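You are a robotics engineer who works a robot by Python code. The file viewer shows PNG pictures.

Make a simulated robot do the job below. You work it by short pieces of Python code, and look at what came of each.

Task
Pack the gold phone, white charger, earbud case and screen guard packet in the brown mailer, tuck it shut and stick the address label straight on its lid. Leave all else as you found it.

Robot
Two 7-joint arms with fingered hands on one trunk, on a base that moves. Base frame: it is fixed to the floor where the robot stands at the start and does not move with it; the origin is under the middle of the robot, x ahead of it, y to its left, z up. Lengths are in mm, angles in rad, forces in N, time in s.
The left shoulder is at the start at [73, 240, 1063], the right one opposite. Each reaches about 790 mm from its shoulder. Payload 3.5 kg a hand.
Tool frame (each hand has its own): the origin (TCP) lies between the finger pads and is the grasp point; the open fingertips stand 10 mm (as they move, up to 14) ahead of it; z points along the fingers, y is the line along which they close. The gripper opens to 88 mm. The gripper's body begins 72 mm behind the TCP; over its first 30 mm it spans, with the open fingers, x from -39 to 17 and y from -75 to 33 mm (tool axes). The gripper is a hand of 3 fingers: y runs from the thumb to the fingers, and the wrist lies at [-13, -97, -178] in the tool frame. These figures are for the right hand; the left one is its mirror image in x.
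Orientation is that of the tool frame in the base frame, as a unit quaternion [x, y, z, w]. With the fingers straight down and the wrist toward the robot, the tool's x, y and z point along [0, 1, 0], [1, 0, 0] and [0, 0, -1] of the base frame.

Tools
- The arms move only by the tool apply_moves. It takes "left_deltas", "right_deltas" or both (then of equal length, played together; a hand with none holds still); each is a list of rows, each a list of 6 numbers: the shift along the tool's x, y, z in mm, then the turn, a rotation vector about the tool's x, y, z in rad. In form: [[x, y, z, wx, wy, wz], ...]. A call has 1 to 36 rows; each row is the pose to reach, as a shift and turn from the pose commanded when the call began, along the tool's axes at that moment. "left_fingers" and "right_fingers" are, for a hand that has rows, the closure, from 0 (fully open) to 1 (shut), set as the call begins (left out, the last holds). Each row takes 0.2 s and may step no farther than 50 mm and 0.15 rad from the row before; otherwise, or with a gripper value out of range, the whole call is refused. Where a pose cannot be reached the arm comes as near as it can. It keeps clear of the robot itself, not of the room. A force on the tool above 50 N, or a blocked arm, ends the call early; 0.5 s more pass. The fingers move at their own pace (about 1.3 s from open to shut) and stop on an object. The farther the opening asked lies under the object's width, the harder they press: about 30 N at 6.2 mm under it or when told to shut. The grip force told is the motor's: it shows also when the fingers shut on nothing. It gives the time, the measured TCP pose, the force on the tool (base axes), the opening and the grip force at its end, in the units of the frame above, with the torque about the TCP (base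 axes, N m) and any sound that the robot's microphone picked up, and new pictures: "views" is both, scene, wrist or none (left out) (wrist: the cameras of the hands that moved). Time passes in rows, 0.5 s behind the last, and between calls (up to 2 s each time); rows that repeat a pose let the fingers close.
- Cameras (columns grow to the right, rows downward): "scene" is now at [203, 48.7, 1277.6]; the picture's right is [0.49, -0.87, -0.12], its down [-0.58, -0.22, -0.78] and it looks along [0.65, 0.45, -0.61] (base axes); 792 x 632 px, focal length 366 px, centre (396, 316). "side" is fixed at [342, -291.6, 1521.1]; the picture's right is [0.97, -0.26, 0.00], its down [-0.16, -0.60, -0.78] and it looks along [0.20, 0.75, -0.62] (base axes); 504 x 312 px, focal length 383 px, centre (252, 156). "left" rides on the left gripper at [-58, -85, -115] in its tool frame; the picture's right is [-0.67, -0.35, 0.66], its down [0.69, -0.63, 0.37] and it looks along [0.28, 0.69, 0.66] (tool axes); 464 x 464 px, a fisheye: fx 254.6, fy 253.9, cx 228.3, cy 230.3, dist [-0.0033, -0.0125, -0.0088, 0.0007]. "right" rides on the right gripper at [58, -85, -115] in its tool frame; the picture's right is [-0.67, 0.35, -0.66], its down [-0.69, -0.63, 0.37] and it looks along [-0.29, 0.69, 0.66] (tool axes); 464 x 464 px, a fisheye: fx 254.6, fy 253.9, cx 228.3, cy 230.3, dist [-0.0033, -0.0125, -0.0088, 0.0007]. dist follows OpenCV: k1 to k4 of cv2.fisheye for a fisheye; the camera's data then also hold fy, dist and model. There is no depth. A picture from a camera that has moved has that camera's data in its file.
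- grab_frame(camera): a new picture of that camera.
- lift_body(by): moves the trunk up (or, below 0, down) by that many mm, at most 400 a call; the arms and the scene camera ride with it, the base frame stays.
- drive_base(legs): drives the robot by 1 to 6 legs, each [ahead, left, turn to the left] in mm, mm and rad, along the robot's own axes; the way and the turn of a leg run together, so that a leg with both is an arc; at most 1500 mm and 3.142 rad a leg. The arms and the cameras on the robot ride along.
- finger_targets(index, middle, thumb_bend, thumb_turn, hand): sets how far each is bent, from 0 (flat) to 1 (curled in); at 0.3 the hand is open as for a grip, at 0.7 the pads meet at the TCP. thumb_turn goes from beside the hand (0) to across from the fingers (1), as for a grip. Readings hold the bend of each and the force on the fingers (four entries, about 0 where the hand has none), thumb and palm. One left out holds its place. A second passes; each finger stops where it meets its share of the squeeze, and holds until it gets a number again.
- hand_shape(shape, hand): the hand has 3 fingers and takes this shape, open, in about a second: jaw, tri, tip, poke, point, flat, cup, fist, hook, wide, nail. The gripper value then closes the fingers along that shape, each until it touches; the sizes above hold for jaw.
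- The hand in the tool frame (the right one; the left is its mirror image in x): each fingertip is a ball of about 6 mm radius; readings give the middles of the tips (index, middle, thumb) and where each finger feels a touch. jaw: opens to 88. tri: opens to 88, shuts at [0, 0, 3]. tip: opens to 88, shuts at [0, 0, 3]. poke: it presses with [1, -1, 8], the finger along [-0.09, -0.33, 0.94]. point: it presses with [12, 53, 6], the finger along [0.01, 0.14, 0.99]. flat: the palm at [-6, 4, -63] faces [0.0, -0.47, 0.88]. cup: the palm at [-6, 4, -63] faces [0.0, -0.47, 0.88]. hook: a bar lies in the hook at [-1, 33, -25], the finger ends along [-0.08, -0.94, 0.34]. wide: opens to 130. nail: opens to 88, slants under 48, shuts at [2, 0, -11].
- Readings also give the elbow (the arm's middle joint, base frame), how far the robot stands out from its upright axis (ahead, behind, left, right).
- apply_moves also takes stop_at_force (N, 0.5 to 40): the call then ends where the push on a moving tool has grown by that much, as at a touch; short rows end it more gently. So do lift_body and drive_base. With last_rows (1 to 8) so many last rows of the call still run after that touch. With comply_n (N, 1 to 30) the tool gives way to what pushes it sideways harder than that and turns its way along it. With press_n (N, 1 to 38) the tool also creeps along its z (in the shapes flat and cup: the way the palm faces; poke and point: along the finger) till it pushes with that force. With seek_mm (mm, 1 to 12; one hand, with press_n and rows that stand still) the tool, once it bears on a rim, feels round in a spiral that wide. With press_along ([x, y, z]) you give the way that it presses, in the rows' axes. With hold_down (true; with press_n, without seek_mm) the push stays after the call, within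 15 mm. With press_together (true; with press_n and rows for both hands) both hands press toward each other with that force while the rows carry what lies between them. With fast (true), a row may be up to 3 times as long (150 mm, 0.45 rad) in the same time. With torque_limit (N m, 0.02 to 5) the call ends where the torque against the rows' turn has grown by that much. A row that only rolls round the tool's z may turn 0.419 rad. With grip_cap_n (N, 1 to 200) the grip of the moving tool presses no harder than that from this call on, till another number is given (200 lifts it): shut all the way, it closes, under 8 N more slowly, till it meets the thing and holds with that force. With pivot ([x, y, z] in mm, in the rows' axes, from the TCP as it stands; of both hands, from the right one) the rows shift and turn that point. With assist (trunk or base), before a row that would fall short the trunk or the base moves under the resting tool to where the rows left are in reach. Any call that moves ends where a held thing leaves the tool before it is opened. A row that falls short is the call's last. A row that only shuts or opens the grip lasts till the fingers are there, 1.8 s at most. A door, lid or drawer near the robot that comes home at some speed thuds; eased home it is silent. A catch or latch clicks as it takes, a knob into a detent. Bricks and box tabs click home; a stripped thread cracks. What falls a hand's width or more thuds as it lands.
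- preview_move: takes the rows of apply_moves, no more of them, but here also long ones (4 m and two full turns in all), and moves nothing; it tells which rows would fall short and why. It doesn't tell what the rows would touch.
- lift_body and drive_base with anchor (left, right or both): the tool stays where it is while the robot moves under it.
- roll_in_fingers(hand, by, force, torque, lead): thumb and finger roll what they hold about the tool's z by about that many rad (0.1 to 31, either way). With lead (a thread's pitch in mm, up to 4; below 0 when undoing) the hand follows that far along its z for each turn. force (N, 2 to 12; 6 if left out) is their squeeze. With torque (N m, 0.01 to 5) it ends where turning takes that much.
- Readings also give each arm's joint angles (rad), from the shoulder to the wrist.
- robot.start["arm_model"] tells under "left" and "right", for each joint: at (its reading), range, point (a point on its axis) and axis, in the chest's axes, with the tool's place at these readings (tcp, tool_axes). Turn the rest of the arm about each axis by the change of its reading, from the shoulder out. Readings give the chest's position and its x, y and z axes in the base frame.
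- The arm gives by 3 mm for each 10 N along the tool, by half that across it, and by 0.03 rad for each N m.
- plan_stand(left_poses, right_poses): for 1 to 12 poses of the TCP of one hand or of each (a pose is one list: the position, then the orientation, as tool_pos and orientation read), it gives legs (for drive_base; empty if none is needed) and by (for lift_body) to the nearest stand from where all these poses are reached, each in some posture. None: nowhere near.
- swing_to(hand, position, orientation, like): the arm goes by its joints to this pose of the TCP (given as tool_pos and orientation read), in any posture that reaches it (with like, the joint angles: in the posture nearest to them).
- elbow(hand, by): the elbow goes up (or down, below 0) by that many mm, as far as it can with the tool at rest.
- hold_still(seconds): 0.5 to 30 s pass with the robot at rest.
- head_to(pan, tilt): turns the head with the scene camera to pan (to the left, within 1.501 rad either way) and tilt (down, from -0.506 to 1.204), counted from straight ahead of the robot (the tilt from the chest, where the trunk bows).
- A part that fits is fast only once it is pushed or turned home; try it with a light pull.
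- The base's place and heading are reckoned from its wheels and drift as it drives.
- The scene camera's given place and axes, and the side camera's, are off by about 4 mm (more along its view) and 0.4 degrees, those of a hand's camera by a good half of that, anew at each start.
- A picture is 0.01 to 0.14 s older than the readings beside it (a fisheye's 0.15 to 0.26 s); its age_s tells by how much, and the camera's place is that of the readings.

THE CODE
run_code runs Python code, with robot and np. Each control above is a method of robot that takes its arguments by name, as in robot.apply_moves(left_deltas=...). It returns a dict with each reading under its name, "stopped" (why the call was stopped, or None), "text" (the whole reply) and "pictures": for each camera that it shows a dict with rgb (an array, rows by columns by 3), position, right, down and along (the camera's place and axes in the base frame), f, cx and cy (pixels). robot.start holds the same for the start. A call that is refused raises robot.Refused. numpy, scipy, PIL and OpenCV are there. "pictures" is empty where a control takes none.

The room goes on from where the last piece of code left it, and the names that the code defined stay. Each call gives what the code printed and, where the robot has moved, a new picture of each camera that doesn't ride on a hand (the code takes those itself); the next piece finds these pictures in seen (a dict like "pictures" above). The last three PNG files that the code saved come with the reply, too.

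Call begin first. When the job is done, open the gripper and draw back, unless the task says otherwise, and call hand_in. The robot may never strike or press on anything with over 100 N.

Request:
begin()

```text
The code runs in /workdir/runs/start0.
time_s: 0.0
left_tool_pos: [326.6, 440.9, 1053.1]
left_orientation: [0.707, 0.707, 0.0, 0.0]
left_contact_force: [0.4, 0.2, 0.5]
left_ft_torque: [-0.01, 0.02, -0.01]
left_grip_width: 87.7
left_grip_force: 0.1
left_shape: jaw
left_bend: [0.3, 0.3, 0.3, 0.97]
left_finger forces: [0.1, 0.0, 0.0, 0.0, 0.0, 0.1]
left_fingertips: [[-4.9, 49.5, 1.8], [8.8, 49.9, 3.2], [-0.4, -50.2, 1.1]]
left_joint angles: [-0.534, 1.375, 1.471, 2.22, 2.339, -1.929, 1.021]
left_elbow: [16.7, 538.8, 1063.5]
right_tool_pos: [341.1, 21.4, 1046.1]
right_orientation: [0.707, 0.708, -0.001, -0.001]
right_contact_force: [-0.3, 0.3, -0.3]
right_ft_torque: [-0.02, 0.01, 0.01]
right_grip_width: 87.5
right_grip_force: 0.0
right_shape: jaw
right_bend: [0.3, 0.3, 0.3, 0.97]
right_finger forces: [0.1, 0.0, 0.0, 0.0, 0.0, 0.0]
right_fingertips: [[5.7, 49.4, 1.2], [-9.2, 49.8, 2.5], [-0.2, -49.7, 1.0]]
right_joint angles: [2.45, 0.733, -1.314, 2.239, -2.124, 1.948, -1.73]
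right_elbow: [333.4, -259.2, 1282.6]
trunk travel left (down, up): [-149.0, 305.0]
robot x, y, heading: [2.2, 3.1, -0.004]
stands out: [412.0, 234.0, 603.0, 323.0]
chest position: [44.1, 2.5, 1067.0]
chest axes: [[0.9695, -0.0004, -0.245], [0.0, 1.0, -0.0017], [0.245, 0.0016, 0.9695]]
head pan, tilt: [0.525, 0.449]
at 0 s; pictures: scene, side
```

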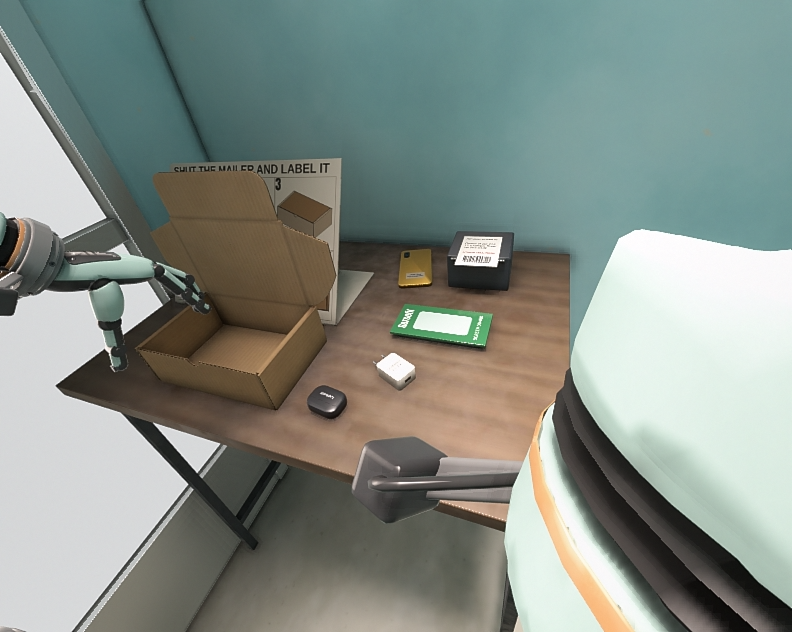

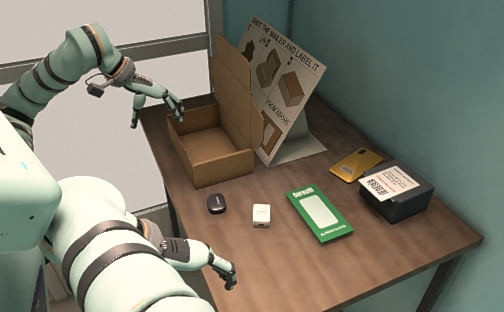

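```python
import numpy as np, cv2, json
from PIL import Image
print(robot.start.keys())
for k,v in robot.start.items():
    if k not in ('pictures','text'): print(k, v)
for c,p in robot.start['pictures'].items():
    print(c,{k:(v if k!='rgb' else v.shape) for k,v in p.items()})
def crop(p,box,s,name):
    im=Image.fromarray(p['rgb'] if isinstance(p,dict) else p).crop(box)
    im=im.resize((int(im.width*s),int(im.height*s)),Image.LANCZOS); im.save(name)
crop(robot.start['pictures']['scene'],(120,140,540,440),3,'a.png')
crop(robot.start['pictures']['side'],(150,0,460,260),4,'b.png')
```

```text
dict_keys(['stopped', 'text', 'time_s', 'left_tool_pos', 'left_orientation', 'left_contact_force', 'left_ft_torque', 'left_grip_width', 'left_grip_force', 'left_shape', 'left_bend', 'left_finger forces', 'left_fingertips', 'left_joint angles', 'left_elbow', 'right_tool_pos', 'right_orientation', 'right_contact_force', 'right_ft_torque', 'right_grip_width', 'right_grip_force', 'right_shape', 'right_bend', 'right_finger forces', 'right_fingertips', 'right_joint angles', 'right_elbow', 'trunk travel left (down, up)', 'robot x, y, heading', 'stands out', 'chest position', 'chest axes', 'head pan, tilt', 'pictures', 'arm_model'])
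stopped None
time_s 0.0
left_tool_pos [326.6, 440.9, 1053.1]
left_orientation [0.707, 0.707, 0.0, 0.0]
left_contact_force [0.4, 0.2, 0.5]
left_ft_torque [-0.01, 0.02, -0.01]
left_grip_width 87.7
left_grip_force 0.1
left_shape jaw
left_bend [0.3, 0.3, 0.3, 0.97]
left_finger forces [0.1, 0.0, 0.0, 0.0, 0.0, 0.1]
left_fingertips [[-4.9, 49.5, 1.8], [8.8, 49.9, 3.2], [-0.4, -50.2, 1.1]]
left_joint angles [-0.534, 1.375, 1.471, 2.22, 2.339, -1.929, 1.021]
left_elbow [16.7, 538.8, 1063.5]
right_tool_pos [341.1, 21.4, 1046.1]
right_orientation [0.707, 0.708, -0.001, -0.001]
right_contact_force [-0.3, 0.3, -0.3]
right_ft_torque [-0.02, 0.01, 0.01]
right_grip_width 87.5
right_grip_force 0.0
right_shape jaw
right_bend [0.3, 0.3, 0.3, 0.97]
right_finger forces [0.1, 0.0, 0.0, 0.0, 0.0, 0.0]
right_fingertips [[5.7, 49.4, 1.2], [-9.2, 49.8, 2.5], [-0.2, -49.7, 1.0]]
right_joint angles [2.45, 0.733, -1.314, 2.239, -2.124, 1.948, -1.73]
right_elbow [333.4, -259.2, 1282.6]
trunk travel left (down, up) [-149.0, 305.0]
robot x, y, heading [2.2, 3.1, -0.004]
stands out [412.0, 234.0, 603.0, 323.0]
chest position [44.1, 2.5, 1067.0]
chest axes [[0.9695, -0.0004, -0.245], [0.0, 1.0, -0.0017], [0.245, 0.0016, 0.9695]]
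head pan, tilt [0.525, 0.449]
arm_model {'left': {'at': [-0.5332, 1.37462, 1.47184, 2.22093, 2.33839, -1.92929, 1.02102], 'range': [[-1.15192, 2.96706], [-0.40143, 2.56563], [-2.56563, 2.56563], [0.03491, 2.51327], [-2.86234, 2.86234], [-2.86234, 2.86234], [-3.00197, 3.00197]], 'point': [[37.0, 171.2, 1.0], [26.9, 237.8, 3.7], [5.0, 324.7, -8.1], [-30.8, 534.3, -12.2], [24.7, 525.2, 65.5], [134.9, 449.8, 206.8], [177.8, 449.9, 172.4]], 'axis': [[0.0011, -0.9549, -0.2971], [0.8623, 0.1514, -0.4833], [0.2421, -0.9614, 0.1308], [0.8141, 0.1279, -0.5664], [-0.5667, 0.388, -0.7269], [-0.852, -0.4516, -0.2649], [-0.7805, -0.0019, 0.6252]], 'slides': [False, False, False, False, False, False, False], 'tcp': [272.7, 437.5, 58.4], 'tool_axes': [[0.0001, 1.0, 0.0031], [0.969, -0.0009, 0.2471], [0.2471, 0.003, -0.969]]}, 'right': {'at': [2.45027, 0.73321, -1.31511, 2.23996, -2.12424, 1.94796, -1.7291], 'range': [[-1.15192, 2.96706], [-0.40143, 2.56563], [-2.56563, 2.56563], [0.03491, 2.51327], [-2.86234, 2.86234], [-2.86234, 2.86234], [-3.00197, 3.00197]], 'point': [[37.2, -174.8, 0.4], [49.8, -231.8, 34.0], [101.9, -249.5, 105.7], [225.3, -262.4, 278.5], [211.3, -168.0, 269.0], [151.4, 4.8, 203.1], [194.3, 5.0, 168.6]], 'axis': [[-0.0003, -0.9558, 0.294], [0.7719, -0.1871, -0.6075], [0.5768, -0.1954, 0.7931], [-0.8144, -0.0625, 0.5769], [-0.3083, 0.8889, -0.3389], [-0.1457, 0.1387, -0.9796], [0.7797, 0.0024, -0.6262]], 'slides': [False, False, False, False, False, False, False], 'tcp': [289.0, 18.0, 54.6], 'tool_axes': [[-0.0012, 1.0, 0.0023], [0.9693, 0.0006, 0.2458], [0.2458, 0.0026, -0.9693]]}}
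scene {'position': array([ 203. ,   48.7, 1277.6]), 'right': array([ 0.4858, -0.8656, -0.1213]), 'down': array([-0.5843, -0.2184, -0.7816]), 'along': array([ 0.6501,  0.4506, -0.6119]), 'f': 365.5, 'cx': 396.0, 'cy': 316.0, 'age_s': 0.045, 'rgb': (632, 792, 3)}
right {'position': array([ 256.1,   80.6, 1161.9]), 'right': array([ 0.3499, -0.6698,  0.655 ]), 'down': array([-0.6303, -0.6856, -0.3643]), 'along': array([ 0.693 , -0.2854, -0.6621]), 'f': 254.6, 'cx': 228.3, 'cy': 230.3, 'fy': 253.9, 'dist': array([-0.0033, -0.0125, -0.0088,  0.0007]), 'model': 'fisheye', 'age_s': 0.191, 'rgb': (464, 464, 3)}
left {'position': array([ 241.2,  383.2, 1168.6]), 'right': array([-0.3494, -0.6696, -0.6554]), 'down': array([-0.6297,  0.6857, -0.3649]), 'along': array([ 0.6938,  0.2852, -0.6613]), 'f': 254.6, 'cx': 228.3, 'cy': 230.3, 'fy': 253.9, 'dist': array([-0.0033, -0.0125, -0.0088,  0.0007]), 'model': 'fisheye', 'age_s': 0.193, 'rgb': (464, 464, 3)}
side {'position': array([ 342. , -291.6, 1521.1]), 'right': array([ 0.9655, -0.2604,  0.    ]), 'down': array([-0.1623, -0.6019, -0.7819]), 'along': array([ 0.2036,  0.7549, -0.6234]), 'f': 383.3, 'cx': 252.0, 'cy': 156.0, 'age_s': 0.052, 'rgb': (312, 504, 3)}
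at 0 s; pictures: a.png, b.png
```

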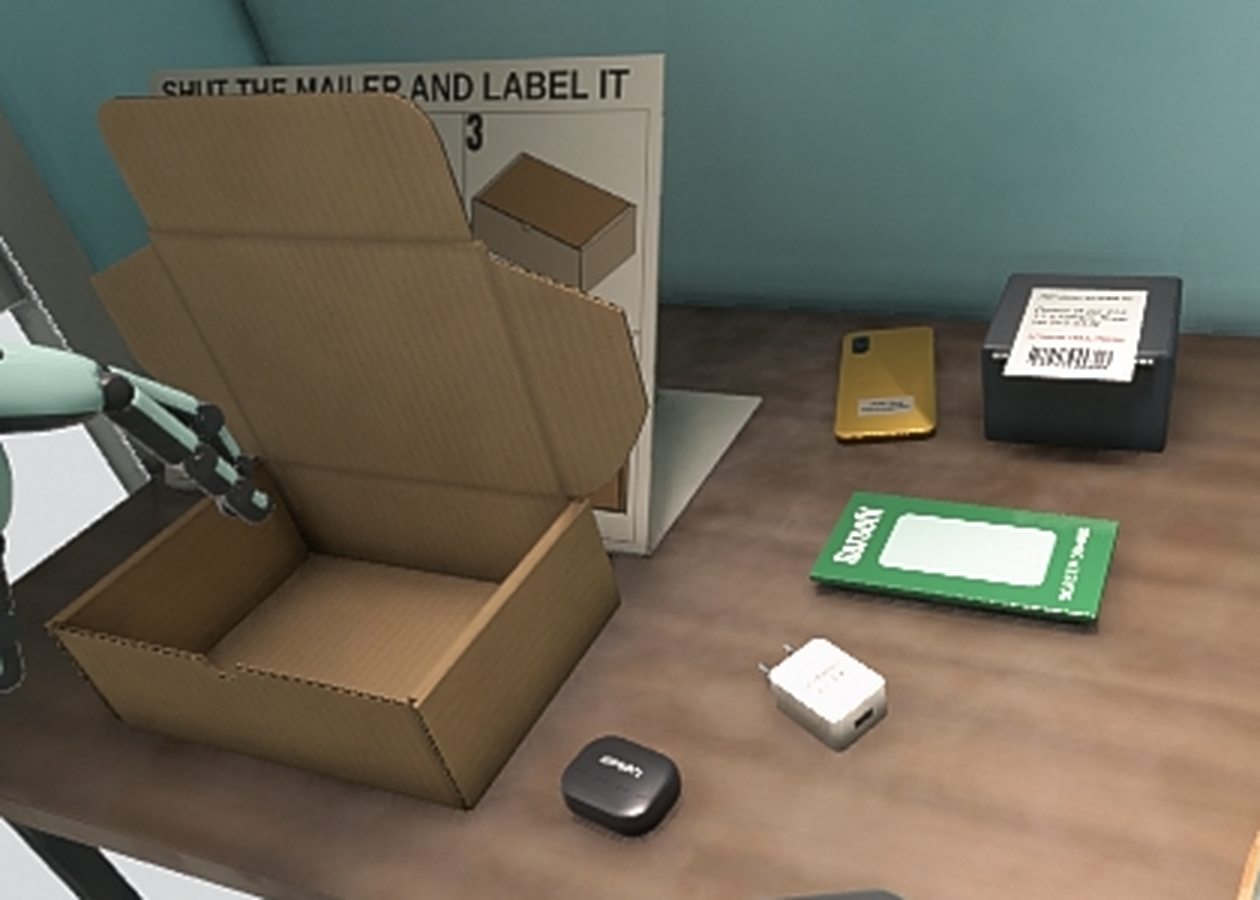

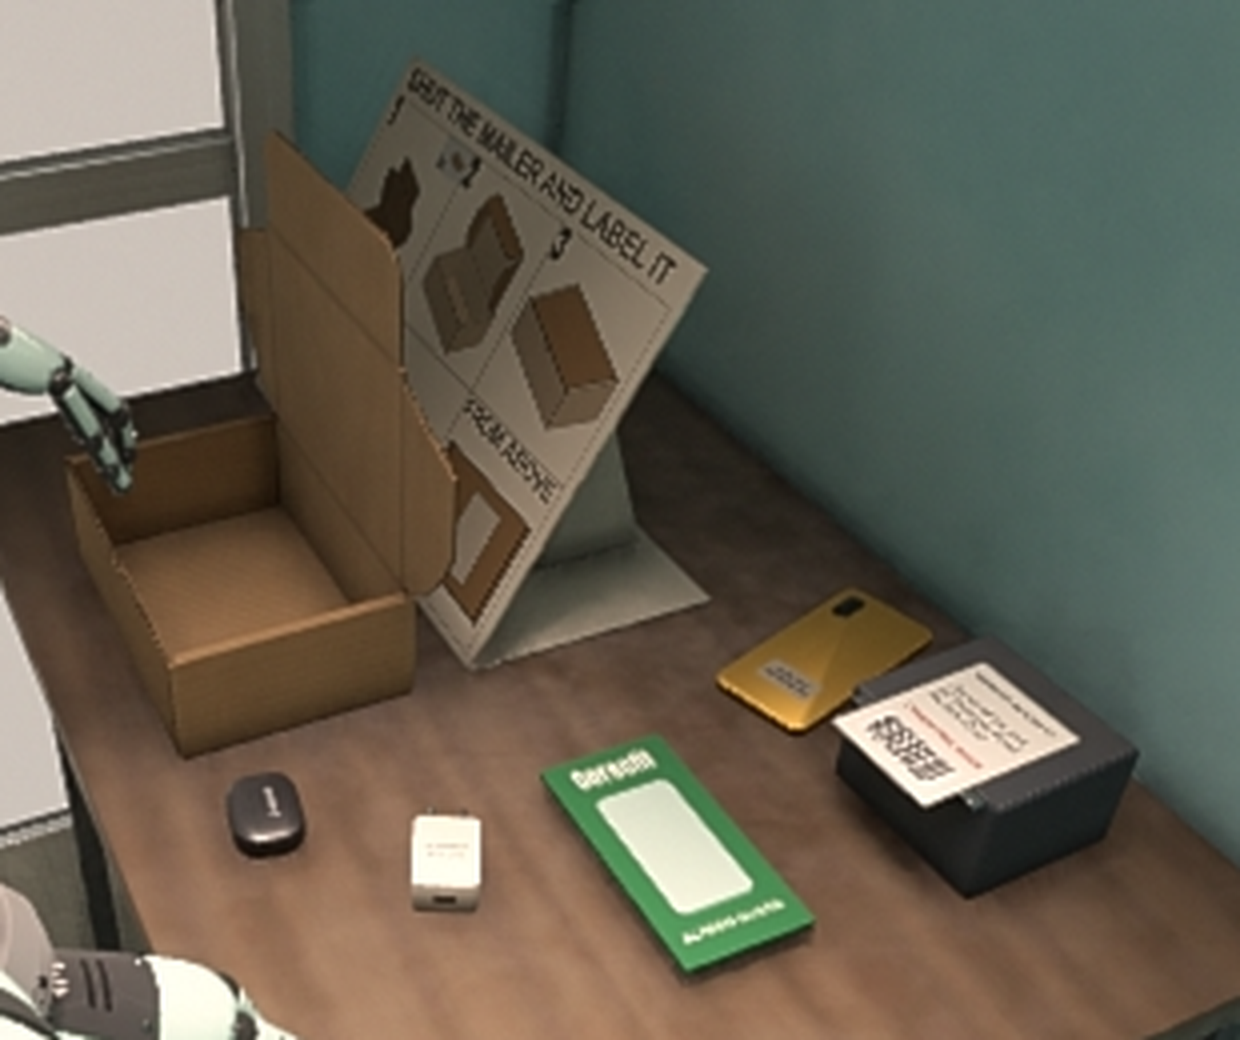

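```python
from scipy.spatial.transform import Rotation as Rot
np.set_printoptions(precision=1,suppress=True,linewidth=150)
def ray(p,u,v):
    if p.get('model')=='fisheye':
        K=np.array([[p['f'],0,p['cx']],[0,p['fy'],p['cy']],[0,0,1.]])
        xd=(u-p['cx'])/p['f']; yd=(v-p['cy'])/p['fy']; td=np.hypot(xd,yd); k=p['dist']; t=td
        for _ in range(20):
            t=td/(1+k[0]*t**2+k[1]*t**4+k[2]*t**6+k[3]*t**8)
        s=np.sin(t)/max(td,1e-9)
        d=xd*s*p['right']+yd*s*p['down']+np.cos(t)*p['along']
    else:
        d=(u-p['cx'])/p['f']*p['right']+(v-p['cy'])/p['f']*p['down']+p['along']
    return np.array(p['position'],float),d/np.linalg.norm(d)
def proj(p,P):
    P=np.asarray(P,float); q=P-p['position']; x,y,z=q@p['right'],q@p['down'],q@p['along']
    if p.get('model')=='fisheye':
        r=np.hypot(x,y); t=np.arctan2(r,z); k=p['dist']
        td=t*(1+k[0]*t**2+k[1]*t**4+k[2]*t**6+k[3]*t**8)
        return np.stack([p['cx']+p['f']*td*x/np.maximum(r,1e-9),p['cy']+p['fy']*td*y/np.maximum(r,1e-9)],-1)
    return np.stack([p['cx']+p['f']*x/z,p['cy']+p['f']*y/z],-1)
def tri(*obs):
    A=np.zeros((3,3));b=np.zeros(3);rs=[]
    for p,u,v in obs:
        o,d=ray(p,u,v);M=np.eye(3)-np.outer(d,d);A+=M;b+=M@o;rs.append((o,M))
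    P=np.linalg.solve(A,b)
    return P,max(np.linalg.norm(M@(P-o)) for o,M in rs)
def onz(p,u,v,z):
    o,d=ray(p,u,v);return o+d*(z-o[2])/d[2]
S0=robot.start['pictures']['scene'];D0=robot.start['pictures']['side']
def a(u,v): return (S0,120+u/3-0.5,140+v/3-0.5)
def b(u,v): return (D0,150+u/4-0.5,v/4-0.5)
pts={'box FR top':((415,703),(172,665)),'box FR bot':((468,808),(182,757)),'box BR bot':((620,602),(411,691)),'box BR top':((586,500),(410,595)),
'box FL top':((48,626),(66,463)),'box BL in bot':((308,553),(278,505)),'lid R crease':((478,243),(403,370)),
'pack a':((810,578),(541,774)),'pack b':((855,492),(660,735)),'pack c':((1119,522),(816,923)),'pack d':((1098,619),(688,971)),
'label FL':((1003,375),(833,722)),'label FR':((1132,381),(925,807)),'label BR':((1148,291),(1081,739)),'label BL':((1033,289),(986,662)),
'card TR':((664,55),(709,269)),'card BR':((648,555),(473,668)),'card foot':((762,397),(710,599)),'phone cam':((860,345),(848,604)),'phone st':((886,405),(788,680)),'ear':((622,767),(270,803)),'chg':((826,680),(446,850))}
for k,(p,q) in pts.items():
    print(k,*tri(a(*p),b(*q)))
im=np.hstack([robot.start['pictures']['left']['rgb'],robot.start['pictures']['right']['rgb']])
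Image.fromarray(im).resize((1856,928),Image.LANCZOS).save('a.png')
```

```text
box FR top [386.8 414.1 938.8] 0.22069734951272107
box FR bot [385.7 412.8 865.7] 0.24114220977125297
box BR bot [539.9 439.6 862.1] 0.48037036466299166
box BR top [539.7 440.9 938.8] 1.6429081650043
box FL top [346.9 648.7 939.8] 1.9885056174427818
box BL in bot [497.7 670.9 864.5] 0.9494706040946644
lid R crease [ 541.2  460.5 1086.2] 1.891285590676392
pack a [594.9 339.2 867.5] 0.04106788109084213
pack b [679.2 354.6 866.3] 0.3342558320206828
pack c [704.6 191.1 866.6] 1.6309070609071714
pack d [622.1 176.8 867.4] 0.37763378370238626
label FL [750.  281.2 925. ] 0.5030067317775658
label FR [766.2 205.8 925.1] 0.6250670890251535
label BR [878.9 230.1 926.1] 0.3535406884610638
label BL [864.9 306.2 924.6] 0.11720637940223722
card TR [ 737.7  485.  1113.9] 1.124409795985951
card BR [587.4 456.2 857. ] 1.1253233985374065
card foot [772.2 485.7 857.6] 0.22829169567769397
phone cam [860.  448.9 861.6] 1.3122170772405466
phone st [782.7 385.3 863.4] 0.3393559780396505
ear [429.  345.5 880.3] 0.27061306458516293
chg [518.3 283.6 878.9] 0.08298805552662245
at 0 s; pictures: a.png
```

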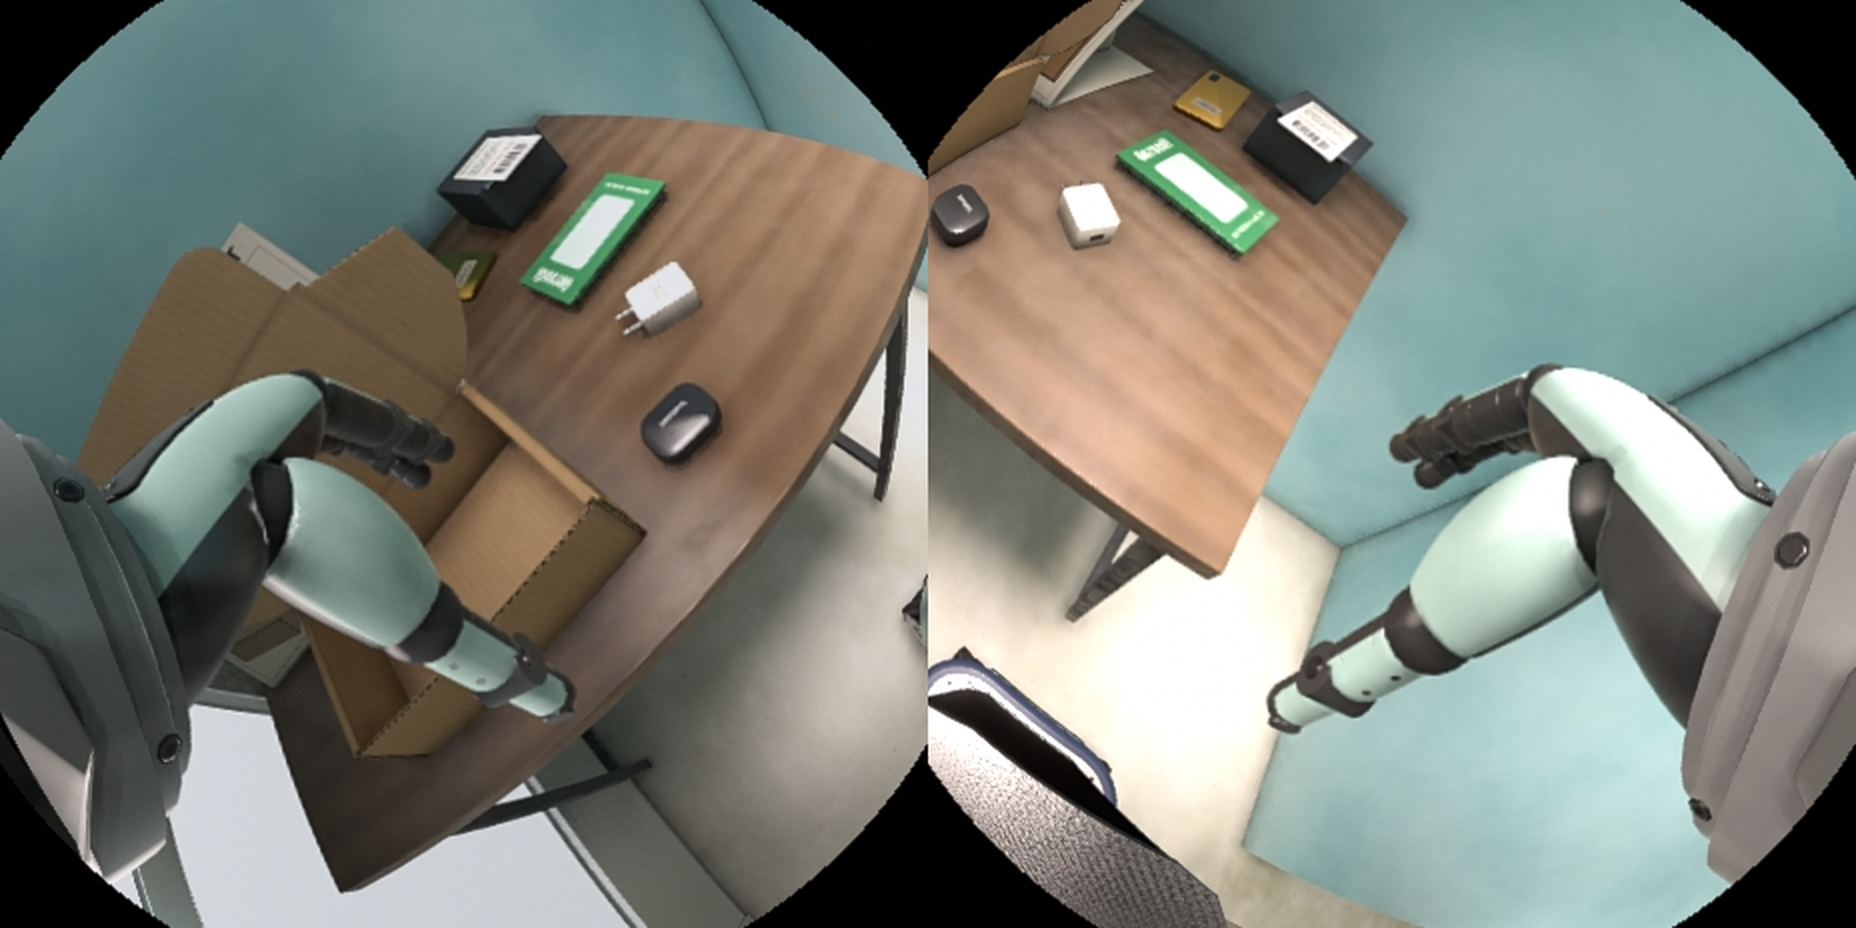

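```python
def topdown(p,z,x0,x1,y0,y1,s=1.0,grid=50):
    xs=np.arange(x1,x0,-1/s); ys=np.arange(y1,y0,-1/s)
    X,Y=np.meshgrid(xs,ys,indexing='ij')
    uv=proj(p,np.stack([X,Y,np.full_like(X,z)],-1)).astype(np.float32)
    im=cv2.remap(p['rgb'],uv[...,0],uv[...,1],cv2.INTER_CUBIC)
    if grid:
        for x in range(int(np.ceil(x0/grid)*grid),int(x1),grid):
            r=int((x1-x)*s); cv2.line(im,(0,r),(12,r),(255,255,0),1); cv2.putText(im,str(x),(14,r+4),0,0.4,(255,255,0),1)
            for y in range(int(np.ceil(y0/grid)*grid),int(y1),grid):
                cv2.circle(im,(int((y1-y)*s),r),1,(255,255,0),-1)
        for y in range(int(np.ceil(y0/grid)*grid),int(y1),grid):
            c=int((y1-y)*s); cv2.putText(im,str(y),(c-12,12),0,0.4,(255,255,0),1)
    return im
Image.fromarray(topdown(S0,858,200,1050,-100,1000,1.2)).save('a.png')
Image.fromarray(topdown(D0,858,200,1050,-100,1000,1.2)).save('b.png')
for u,v in [(57,386),(570,254),(505,520),(350,475)]: print(onz(S0,u,v,858))
R0=robot.start['pictures']['right'];L0=robot.start['pictures']['left']
for u,v in [(1405-928,218),(1222-928,568)]: print(onz(R0,u/2,v/2,858))
for u,v in [(343,888),(540,118)]: print(onz(L0,u/2,v/2,858))
```

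```text
[259.6 831.9 858. ]
[969.  107.7 858. ]
[384.4  76.  858. ]
[353.  256.8 858. ]
[963.9 108.8 858. ]
[393.3  13.5 858. ]
[262.8 839.2 858. ]
[957.5 127.3 858. ]
at 0 s; pictures: a.png, b.png
```

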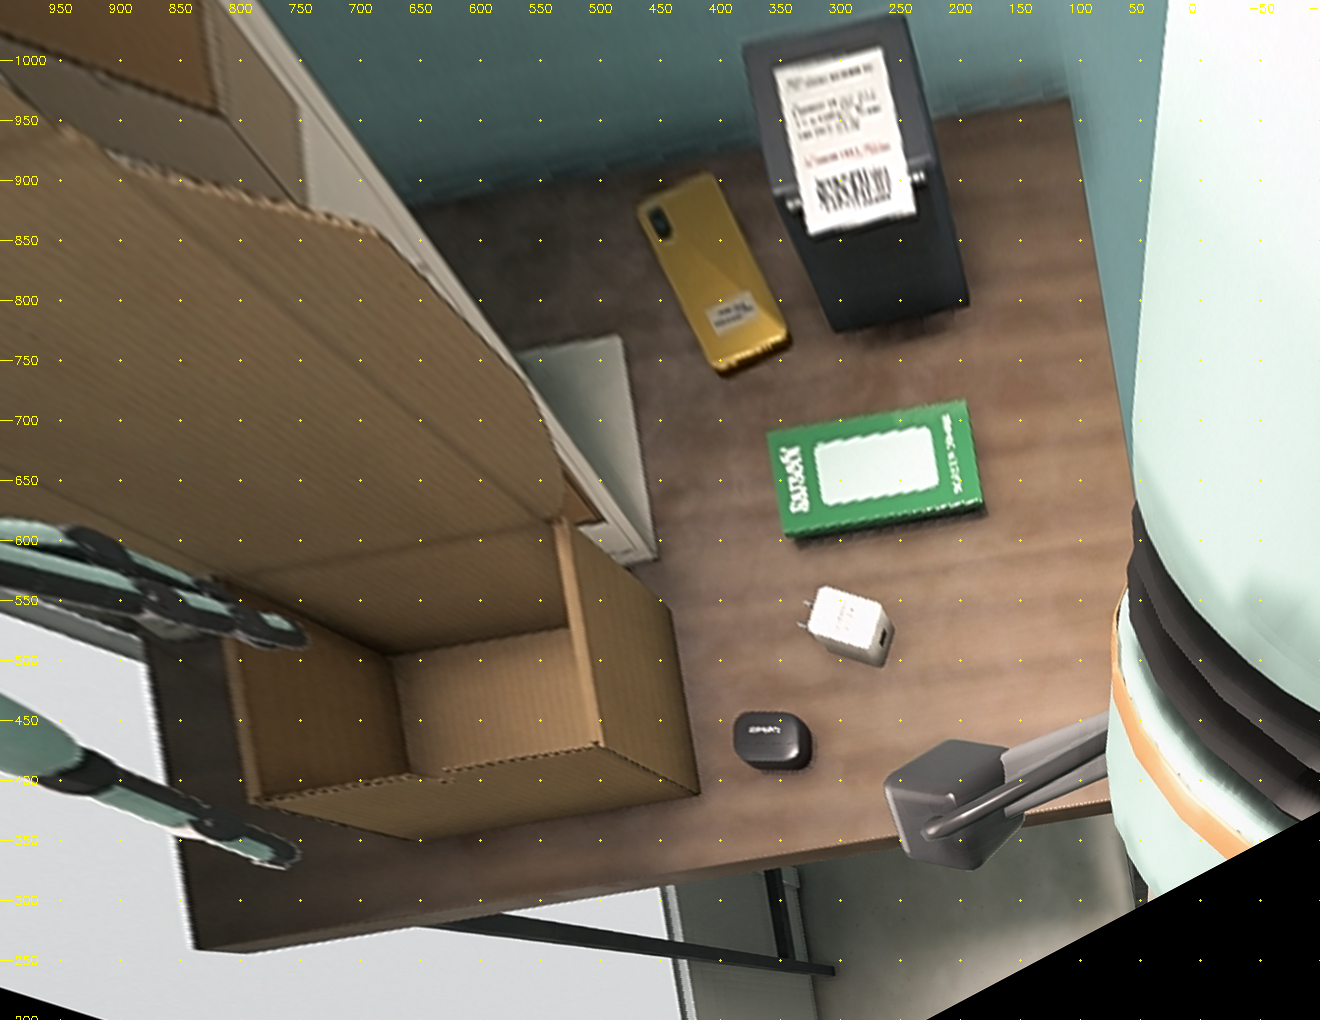

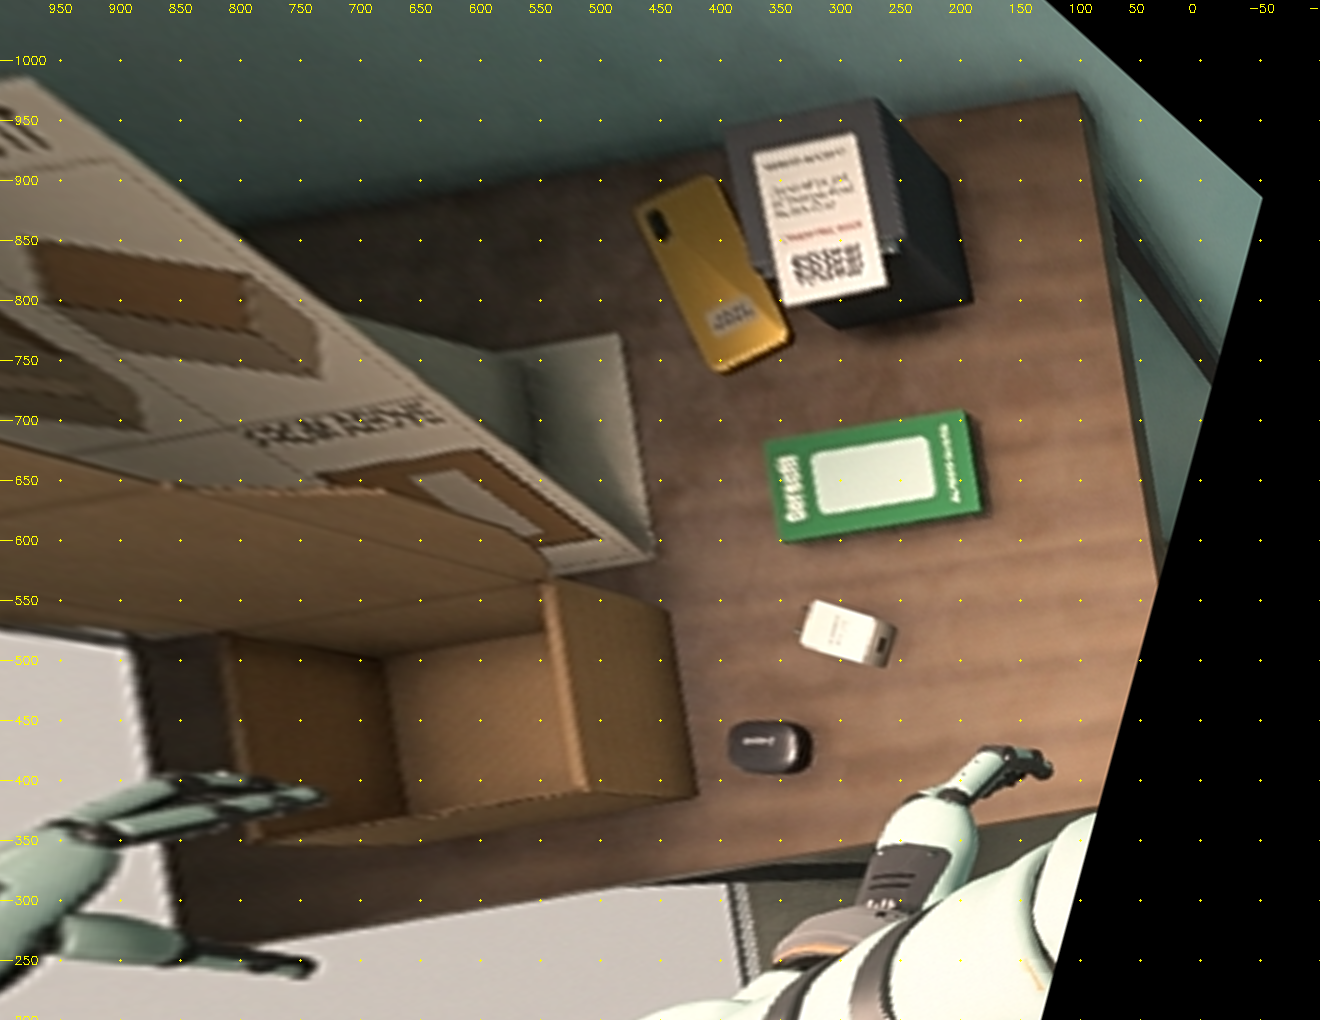

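```python
r=robot.head_to(pan=1.3,tilt=0.6); H1=r['pictures']['scene']; Image.fromarray(H1['rgb']).save('a.png')
r=robot.head_to(pan=0.7,tilt=1.15); H2=r['pictures']['scene']; Image.fromarray(H2['rgb']).save('b.png')
r=robot.head_to(pan=1.0,tilt=0.2); H3=r['pictures']['scene']
print(r['text'])
```

```text
time_s: 4.2
left_tool_pos: [326.8, 440.8, 1053.4]
left_orientation: [0.708, 0.706, -0.001, 0.0]
left_contact_force: [-0.3, -0.1, -0.3]
left_ft_torque: [-0.02, 0.0, 0.01]
left_grip_width: 87.7
left_grip_force: 0.1
left_shape: jaw
left_bend: [0.3, 0.3, 0.3, 0.97]
left_finger forces: [0.0, 0.1, 0.1, 0.1, 0.0, 0.0]
left_fingertips: [[-4.9, 49.5, 1.8], [8.8, 49.9, 3.2], [-0.4, -50.2, 1.1]]
left_joint angles: [-0.534, 1.377, 1.473, 2.218, 2.34, -1.929, 1.021]
left_elbow: [13.9, 533.9, 1062.5]
right_tool_pos: [341.2, 21.3, 1046.3]
right_orientation: [0.707, 0.708, -0.002, -0.001]
right_contact_force: [0.7, -0.4, -0.3]
right_ft_torque: [0.04, 0.0, -0.04]
right_grip_width: 87.5
right_grip_force: 0.0
right_shape: jaw
right_bend: [0.3, 0.3, 0.3, 0.97]
right_finger forces: [0.0, 0.0, 0.0, 0.0, 0.1, 0.0]
right_fingertips: [[5.7, 49.4, 1.2], [-9.2, 49.8, 2.5], [-0.2, -49.7, 1.0]]
right_joint angles: [2.45, 0.735, -1.316, 2.239, -2.122, 1.948, -1.731]
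right_elbow: [333.4, -259.2, 1282.6]
trunk travel left (down, up): [-149.0, 305.0]
robot x, y, heading: [2.2, 3.1, -0.004]
stands out: [412.0, 234.0, 604.0, 323.0]
chest position: [44.1, 2.5, 1067.0]
chest axes: [[0.9695, -0.0004, -0.245], [0.0, 1.0, -0.0017], [0.245, 0.0016, 0.9695]]
head pan, tilt: [1.272, 0.627]
cut short: leg 1
at 4 s; pictures: scene, side, a.png, b.png
```

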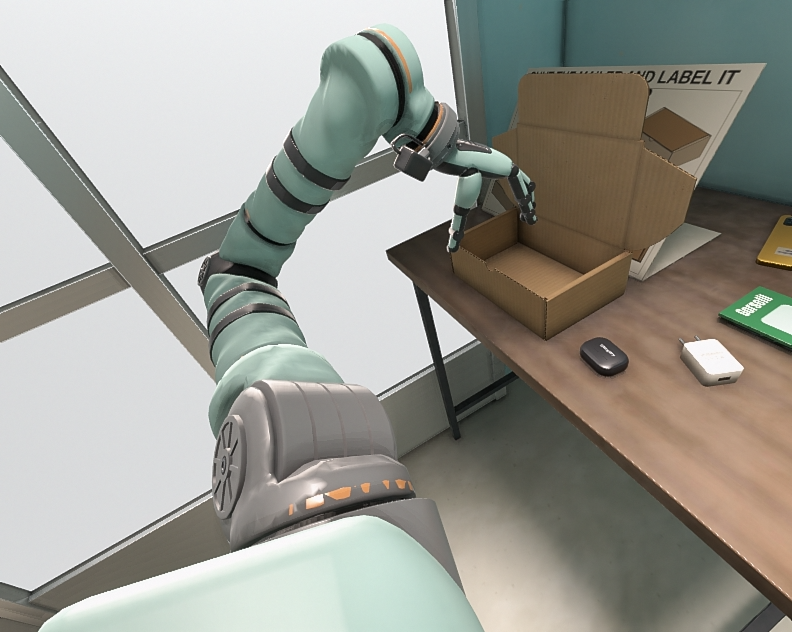

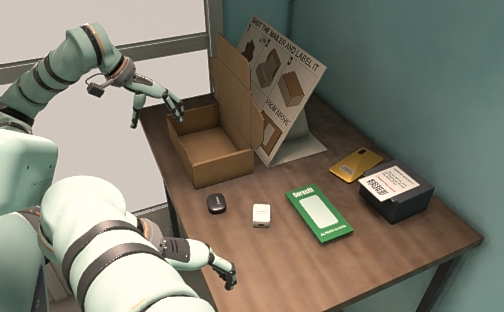

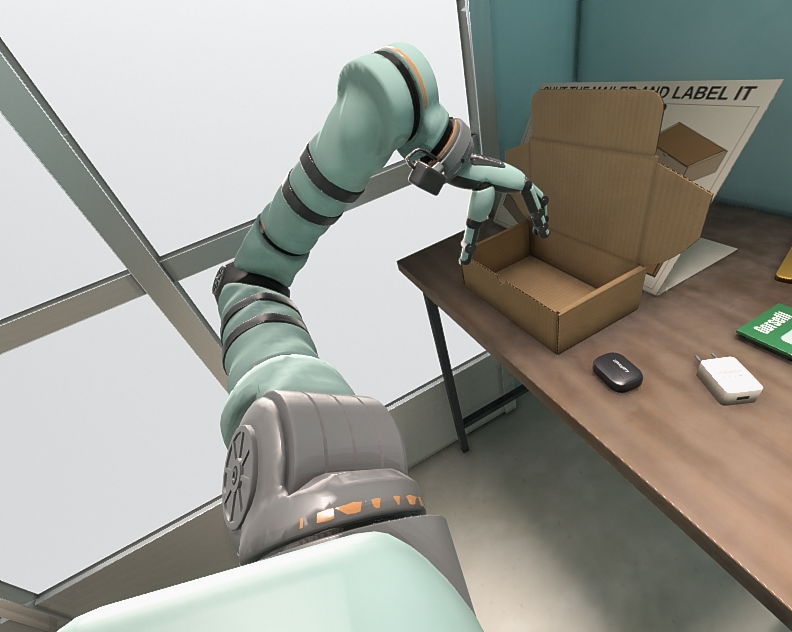

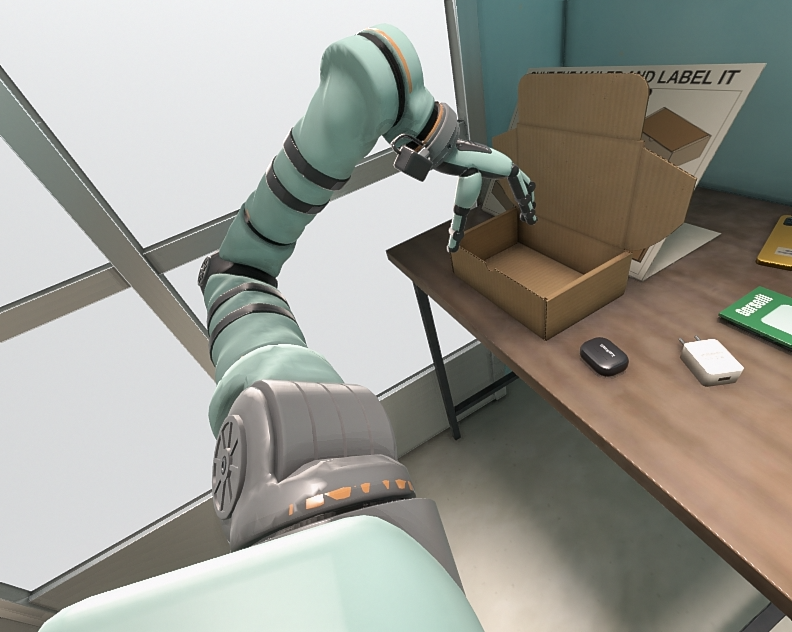

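```python
for pan,tilt in [(1.0,0.627),(0.6,0.5)]:
    r=robot.head_to(pan=pan,tilt=tilt)
    print(r['stopped'],r['head pan, tilt'],r['text'][-200:])
```

```text
None [1.272, 0.627] : [412.0, 234.0, 603.0, 323.0]
chest position: [44.1, 2.5, 1067.0]
chest axes: [[0.9695, -0.0004, -0.245], [0.0, 1.0, -0.0017], [0.245, 0.0016, 0.9695]]
head pan, tilt: [1.272, 0.627]
cut short: leg 1
None [1.272, 0.627] : [412.0, 234.0, 604.0, 323.0]
chest position: [44.1, 2.5, 1067.0]
chest axes: [[0.9695, -0.0004, -0.245], [0.0, 1.0, -0.0017], [0.245, 0.0016, 0.9695]]
head pan, tilt: [1.272, 0.627]
cut short: leg 1
at 6 s; pictures: scene, side
```

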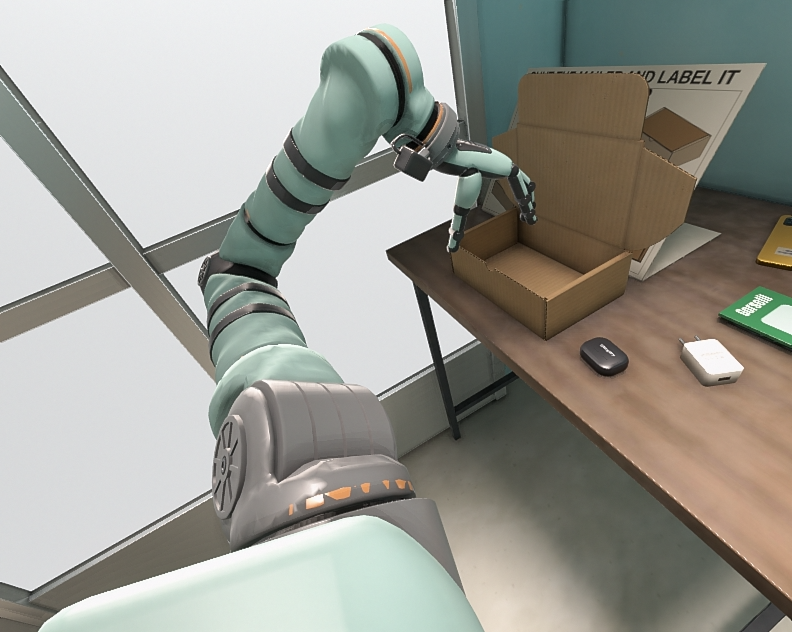

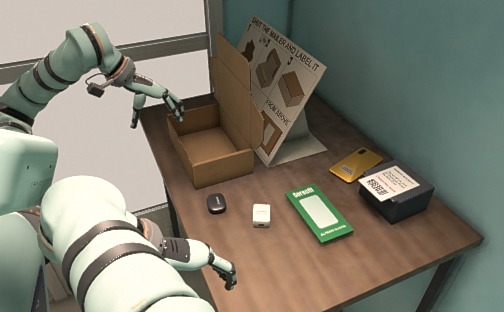

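```python
ST={'r':r}
def upd(r):
    ST['r']=r; return r
def pose(h):
    r=ST['r']; return np.array(r[h+'_tool_pos'],float),Rot.from_quat(r[h+'_orientation'])
def brief(r=None,hs=('left','right')):
    r=r or ST['r']
    for h in hs:
        Rm=Rot.from_quat(r[h+'_orientation']).as_matrix()
        print(h[0].upper(),'pos',np.array(r[h+'_tool_pos']),'y',np.round(Rm[:,1],2).tolist(),'z',np.round(Rm[:,2],2).tolist(),'F',r[h+'_contact_force'],'w',r[h+'_grip_width'],'gf',r[h+'_grip_force'],'ff',r[h+'_finger forces'],'elb',r[h+'_elbow'])
    extra=[l for l in r['text'].split('\n') if not l.startswith(('left_','right_','time_s','trunk travel','robot x','stands out','chest ','head pan'))]
    if r['stopped'] or extra: print('  stopped:',r['stopped'],extra)
def rows_for(h,wps,step=30,astep=0.1,start=None):
    p0,R0=start or pose(h); rows=[]; pp,Rp=p0,R0; ns=[]
    for wp in wps:
        p,R=wp[0],wp[1]
        p=pp if p is None else np.asarray(p,float); R=Rp if R is None else R
        dv=(Rp.inv()*R).as_rotvec()
        n=max(1,int(np.ceil(max(np.linalg.norm(p-pp)/step,np.linalg.norm(dv)/astep))))
        if len(wp)>2: n=wp[2]
        for i in range(1,n+1):
            t=i/n; pi=pp+(p-pp)*t; Ri=Rp*Rot.from_rotvec(dv*t)
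            rows.append(list(R0.inv().apply(pi-p0))+list((R0.inv()*Ri).as_rotvec()))
        pp,Rp=p,R
    return [[float(x) for x in row] for row in rows]
def path(h,wps,step=30,astep=0.1,g=None,hold=0,quiet=False,**kw):
    rows=rows_for(h,wps,step,astep); rows+= [rows[-1]]*hold
    assert len(rows)<=36,len(rows)
    a={h+'_deltas':rows}
    if g is not None: a[h+'_fingers']=float(g)
    r=upd(robot.apply_moves(**a,**kw))
    if not quiet: brief(r,(h,))
    return r
def go(h,p=None,R=None,**kw): return path(h,[(p,R)],**kw)
def rel(h,d,**kw): return go(h,pose(h)[0]+np.asarray(d,float),**kw)
def prev(h,wps):
    rows=rows_for(h,wps,60,0.25)
    r=robot.preview_move(**{h+'_deltas':rows}); print(r['text'][:600]); return r
def grip(h,g,n=3,**kw):
    r=upd(robot.apply_moves(**{h+'_deltas':[[0]*6]*n,h+'_fingers':float(g)},**kw)); brief(r,(h,)); return r
def frame(z,y):
    z=np.asarray(z,float);z=z/np.linalg.norm(z);y=np.asarray(y,float);y=y-z*(y@z);y/=np.linalg.norm(y)
    return Rot.from_matrix(np.stack([np.cross(y,z),y,z],1))
def down(yaw): return frame([0,0,-1],[np.cos(yaw),np.sin(yaw),0])
def grab(c):
    r=robot.grab_frame(camera=c); return r['pictures'][c]
prev('right',[([330,-170,1030],None)])
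go('right',[330,-170,1030])
r=upd(robot.head_to(pan=0.7,tilt=1.1)); brief(); print(r['head pan, tilt'],r['stands out'])
```

```text
right hand would fall short: row 3, 4 (row 3: joint 4 at its end (1 is at the shoulder); short by 46.0 mm and 0.0 rad; the last pose is in reach with the trunk moved by -50.0 mm; with assist the robot looks for a place from which the rows are in reach)
right fingertips at the last pose, as now bent (base frame): [[379.0, -166.0, 1029.0], [380.0, -180.0, 1028.0], [280.0, -171.0, 1030.0]]
R pos [ 336.8  -74.8 1039.5] y [1.0, 0.0, -0.0] z [-0.0, -0.0, -1.0] F [-0.5, 1.5, -0.5] w 87.6 gf 0.1 ff [0.0, 0.0, 0.1, 0.0, 0.0, 0.0] elb [339.5, -356.9, 1227.0]
  stopped: None ['right hand out of reach, approached as far as the arm can: row 4 (row 4: joint 4 at its end (1 is at the shoulder); short by 15.0 mm and 0.0 rad)', "right joints allow a turn about the tool's z of: [5.411, 0.0]"]
L pos [ 326.8  440.8 1053.4] y [1.0, -0.0, -0.0] z [-0.0, -0.0, -1.0] F [-0.4, 0.9, 0.0] w 87.7 gf 0.0 ff [0.0, 0.1, 0.1, 0.0, 0.0, 0.0] elb [12.6, 539.0, 1060.9]
R pos [ 336.6  -74.9 1039.3] y [1.0, 0.0, -0.0] z [-0.0, -0.0, -1.0] F [-0.1, -0.7, -0.9] w 87.6 gf 0.0 ff [0.0, 0.0, 0.1, 0.0, 0.0, 0.0] elb [342.6, -354.3, 1225.4]
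[0.698, 1.098] [421.0, 234.0, 603.0, 423.0]
at 10 s; pictures: scene, side
```

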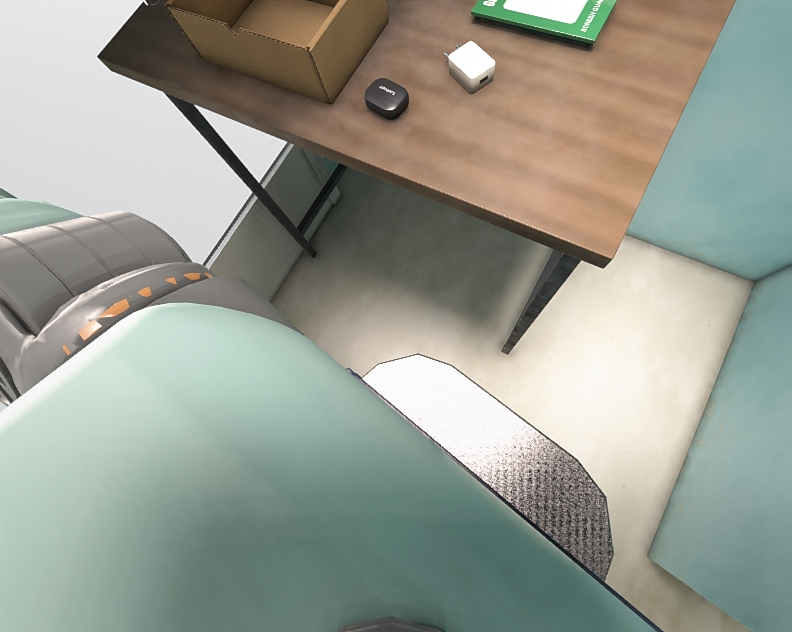

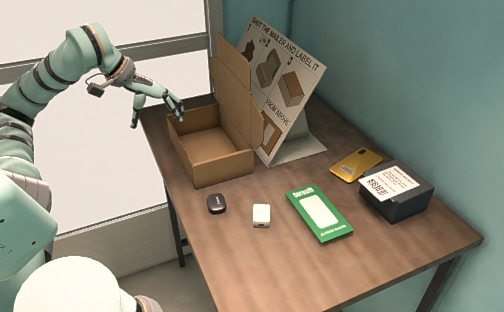

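```python
H=seen['scene']
for n,(u,v) in dict(legR=(506,353),legL=(313,257),corner=(754,282),wallend=(649,556),back=(625,237),win1=(271,303),win2=(335,205),w3=(750,631)).items(): print(n,onz(H,u,v,0))
print('side: wall foot',onz(seen['side'],90,280,0),onz(seen['side'],175,262,0))
print('H1',onz(H1,410,465,0),onz(H1,515,405,0))
r=upd(robot.head_to(pan=-0.6,tilt=0.7)); Image.fromarray(r['pictures']['scene']['rgb']).save('a.png');H4=r['pictures']['scene']
r=upd(robot.head_to(pan=0.6,tilt=0.5)); print(r['head pan, tilt'])
```

```text
legR [434.   45.8   0. ]
legL [304.1 833.3   0. ]
corner [1075.6 -421.6    0. ]
wallend [ 201.9 -570.7    0. ]
back [1002.6  -38.4    0. ]
win1 [ 66.3 841.1   0. ]
win2 [525.5 912.8   0. ]
w3 [ 211.3 -828.9    0. ]
side: wall foot [-104.   871.7    0. ] [278.2 869.2  -0. ]
H1 [101.4 867.3   0. ] [579.7 938.1   0. ]
[0.6, 0.501]
at 13 s; pictures: scene, side, a.png
```

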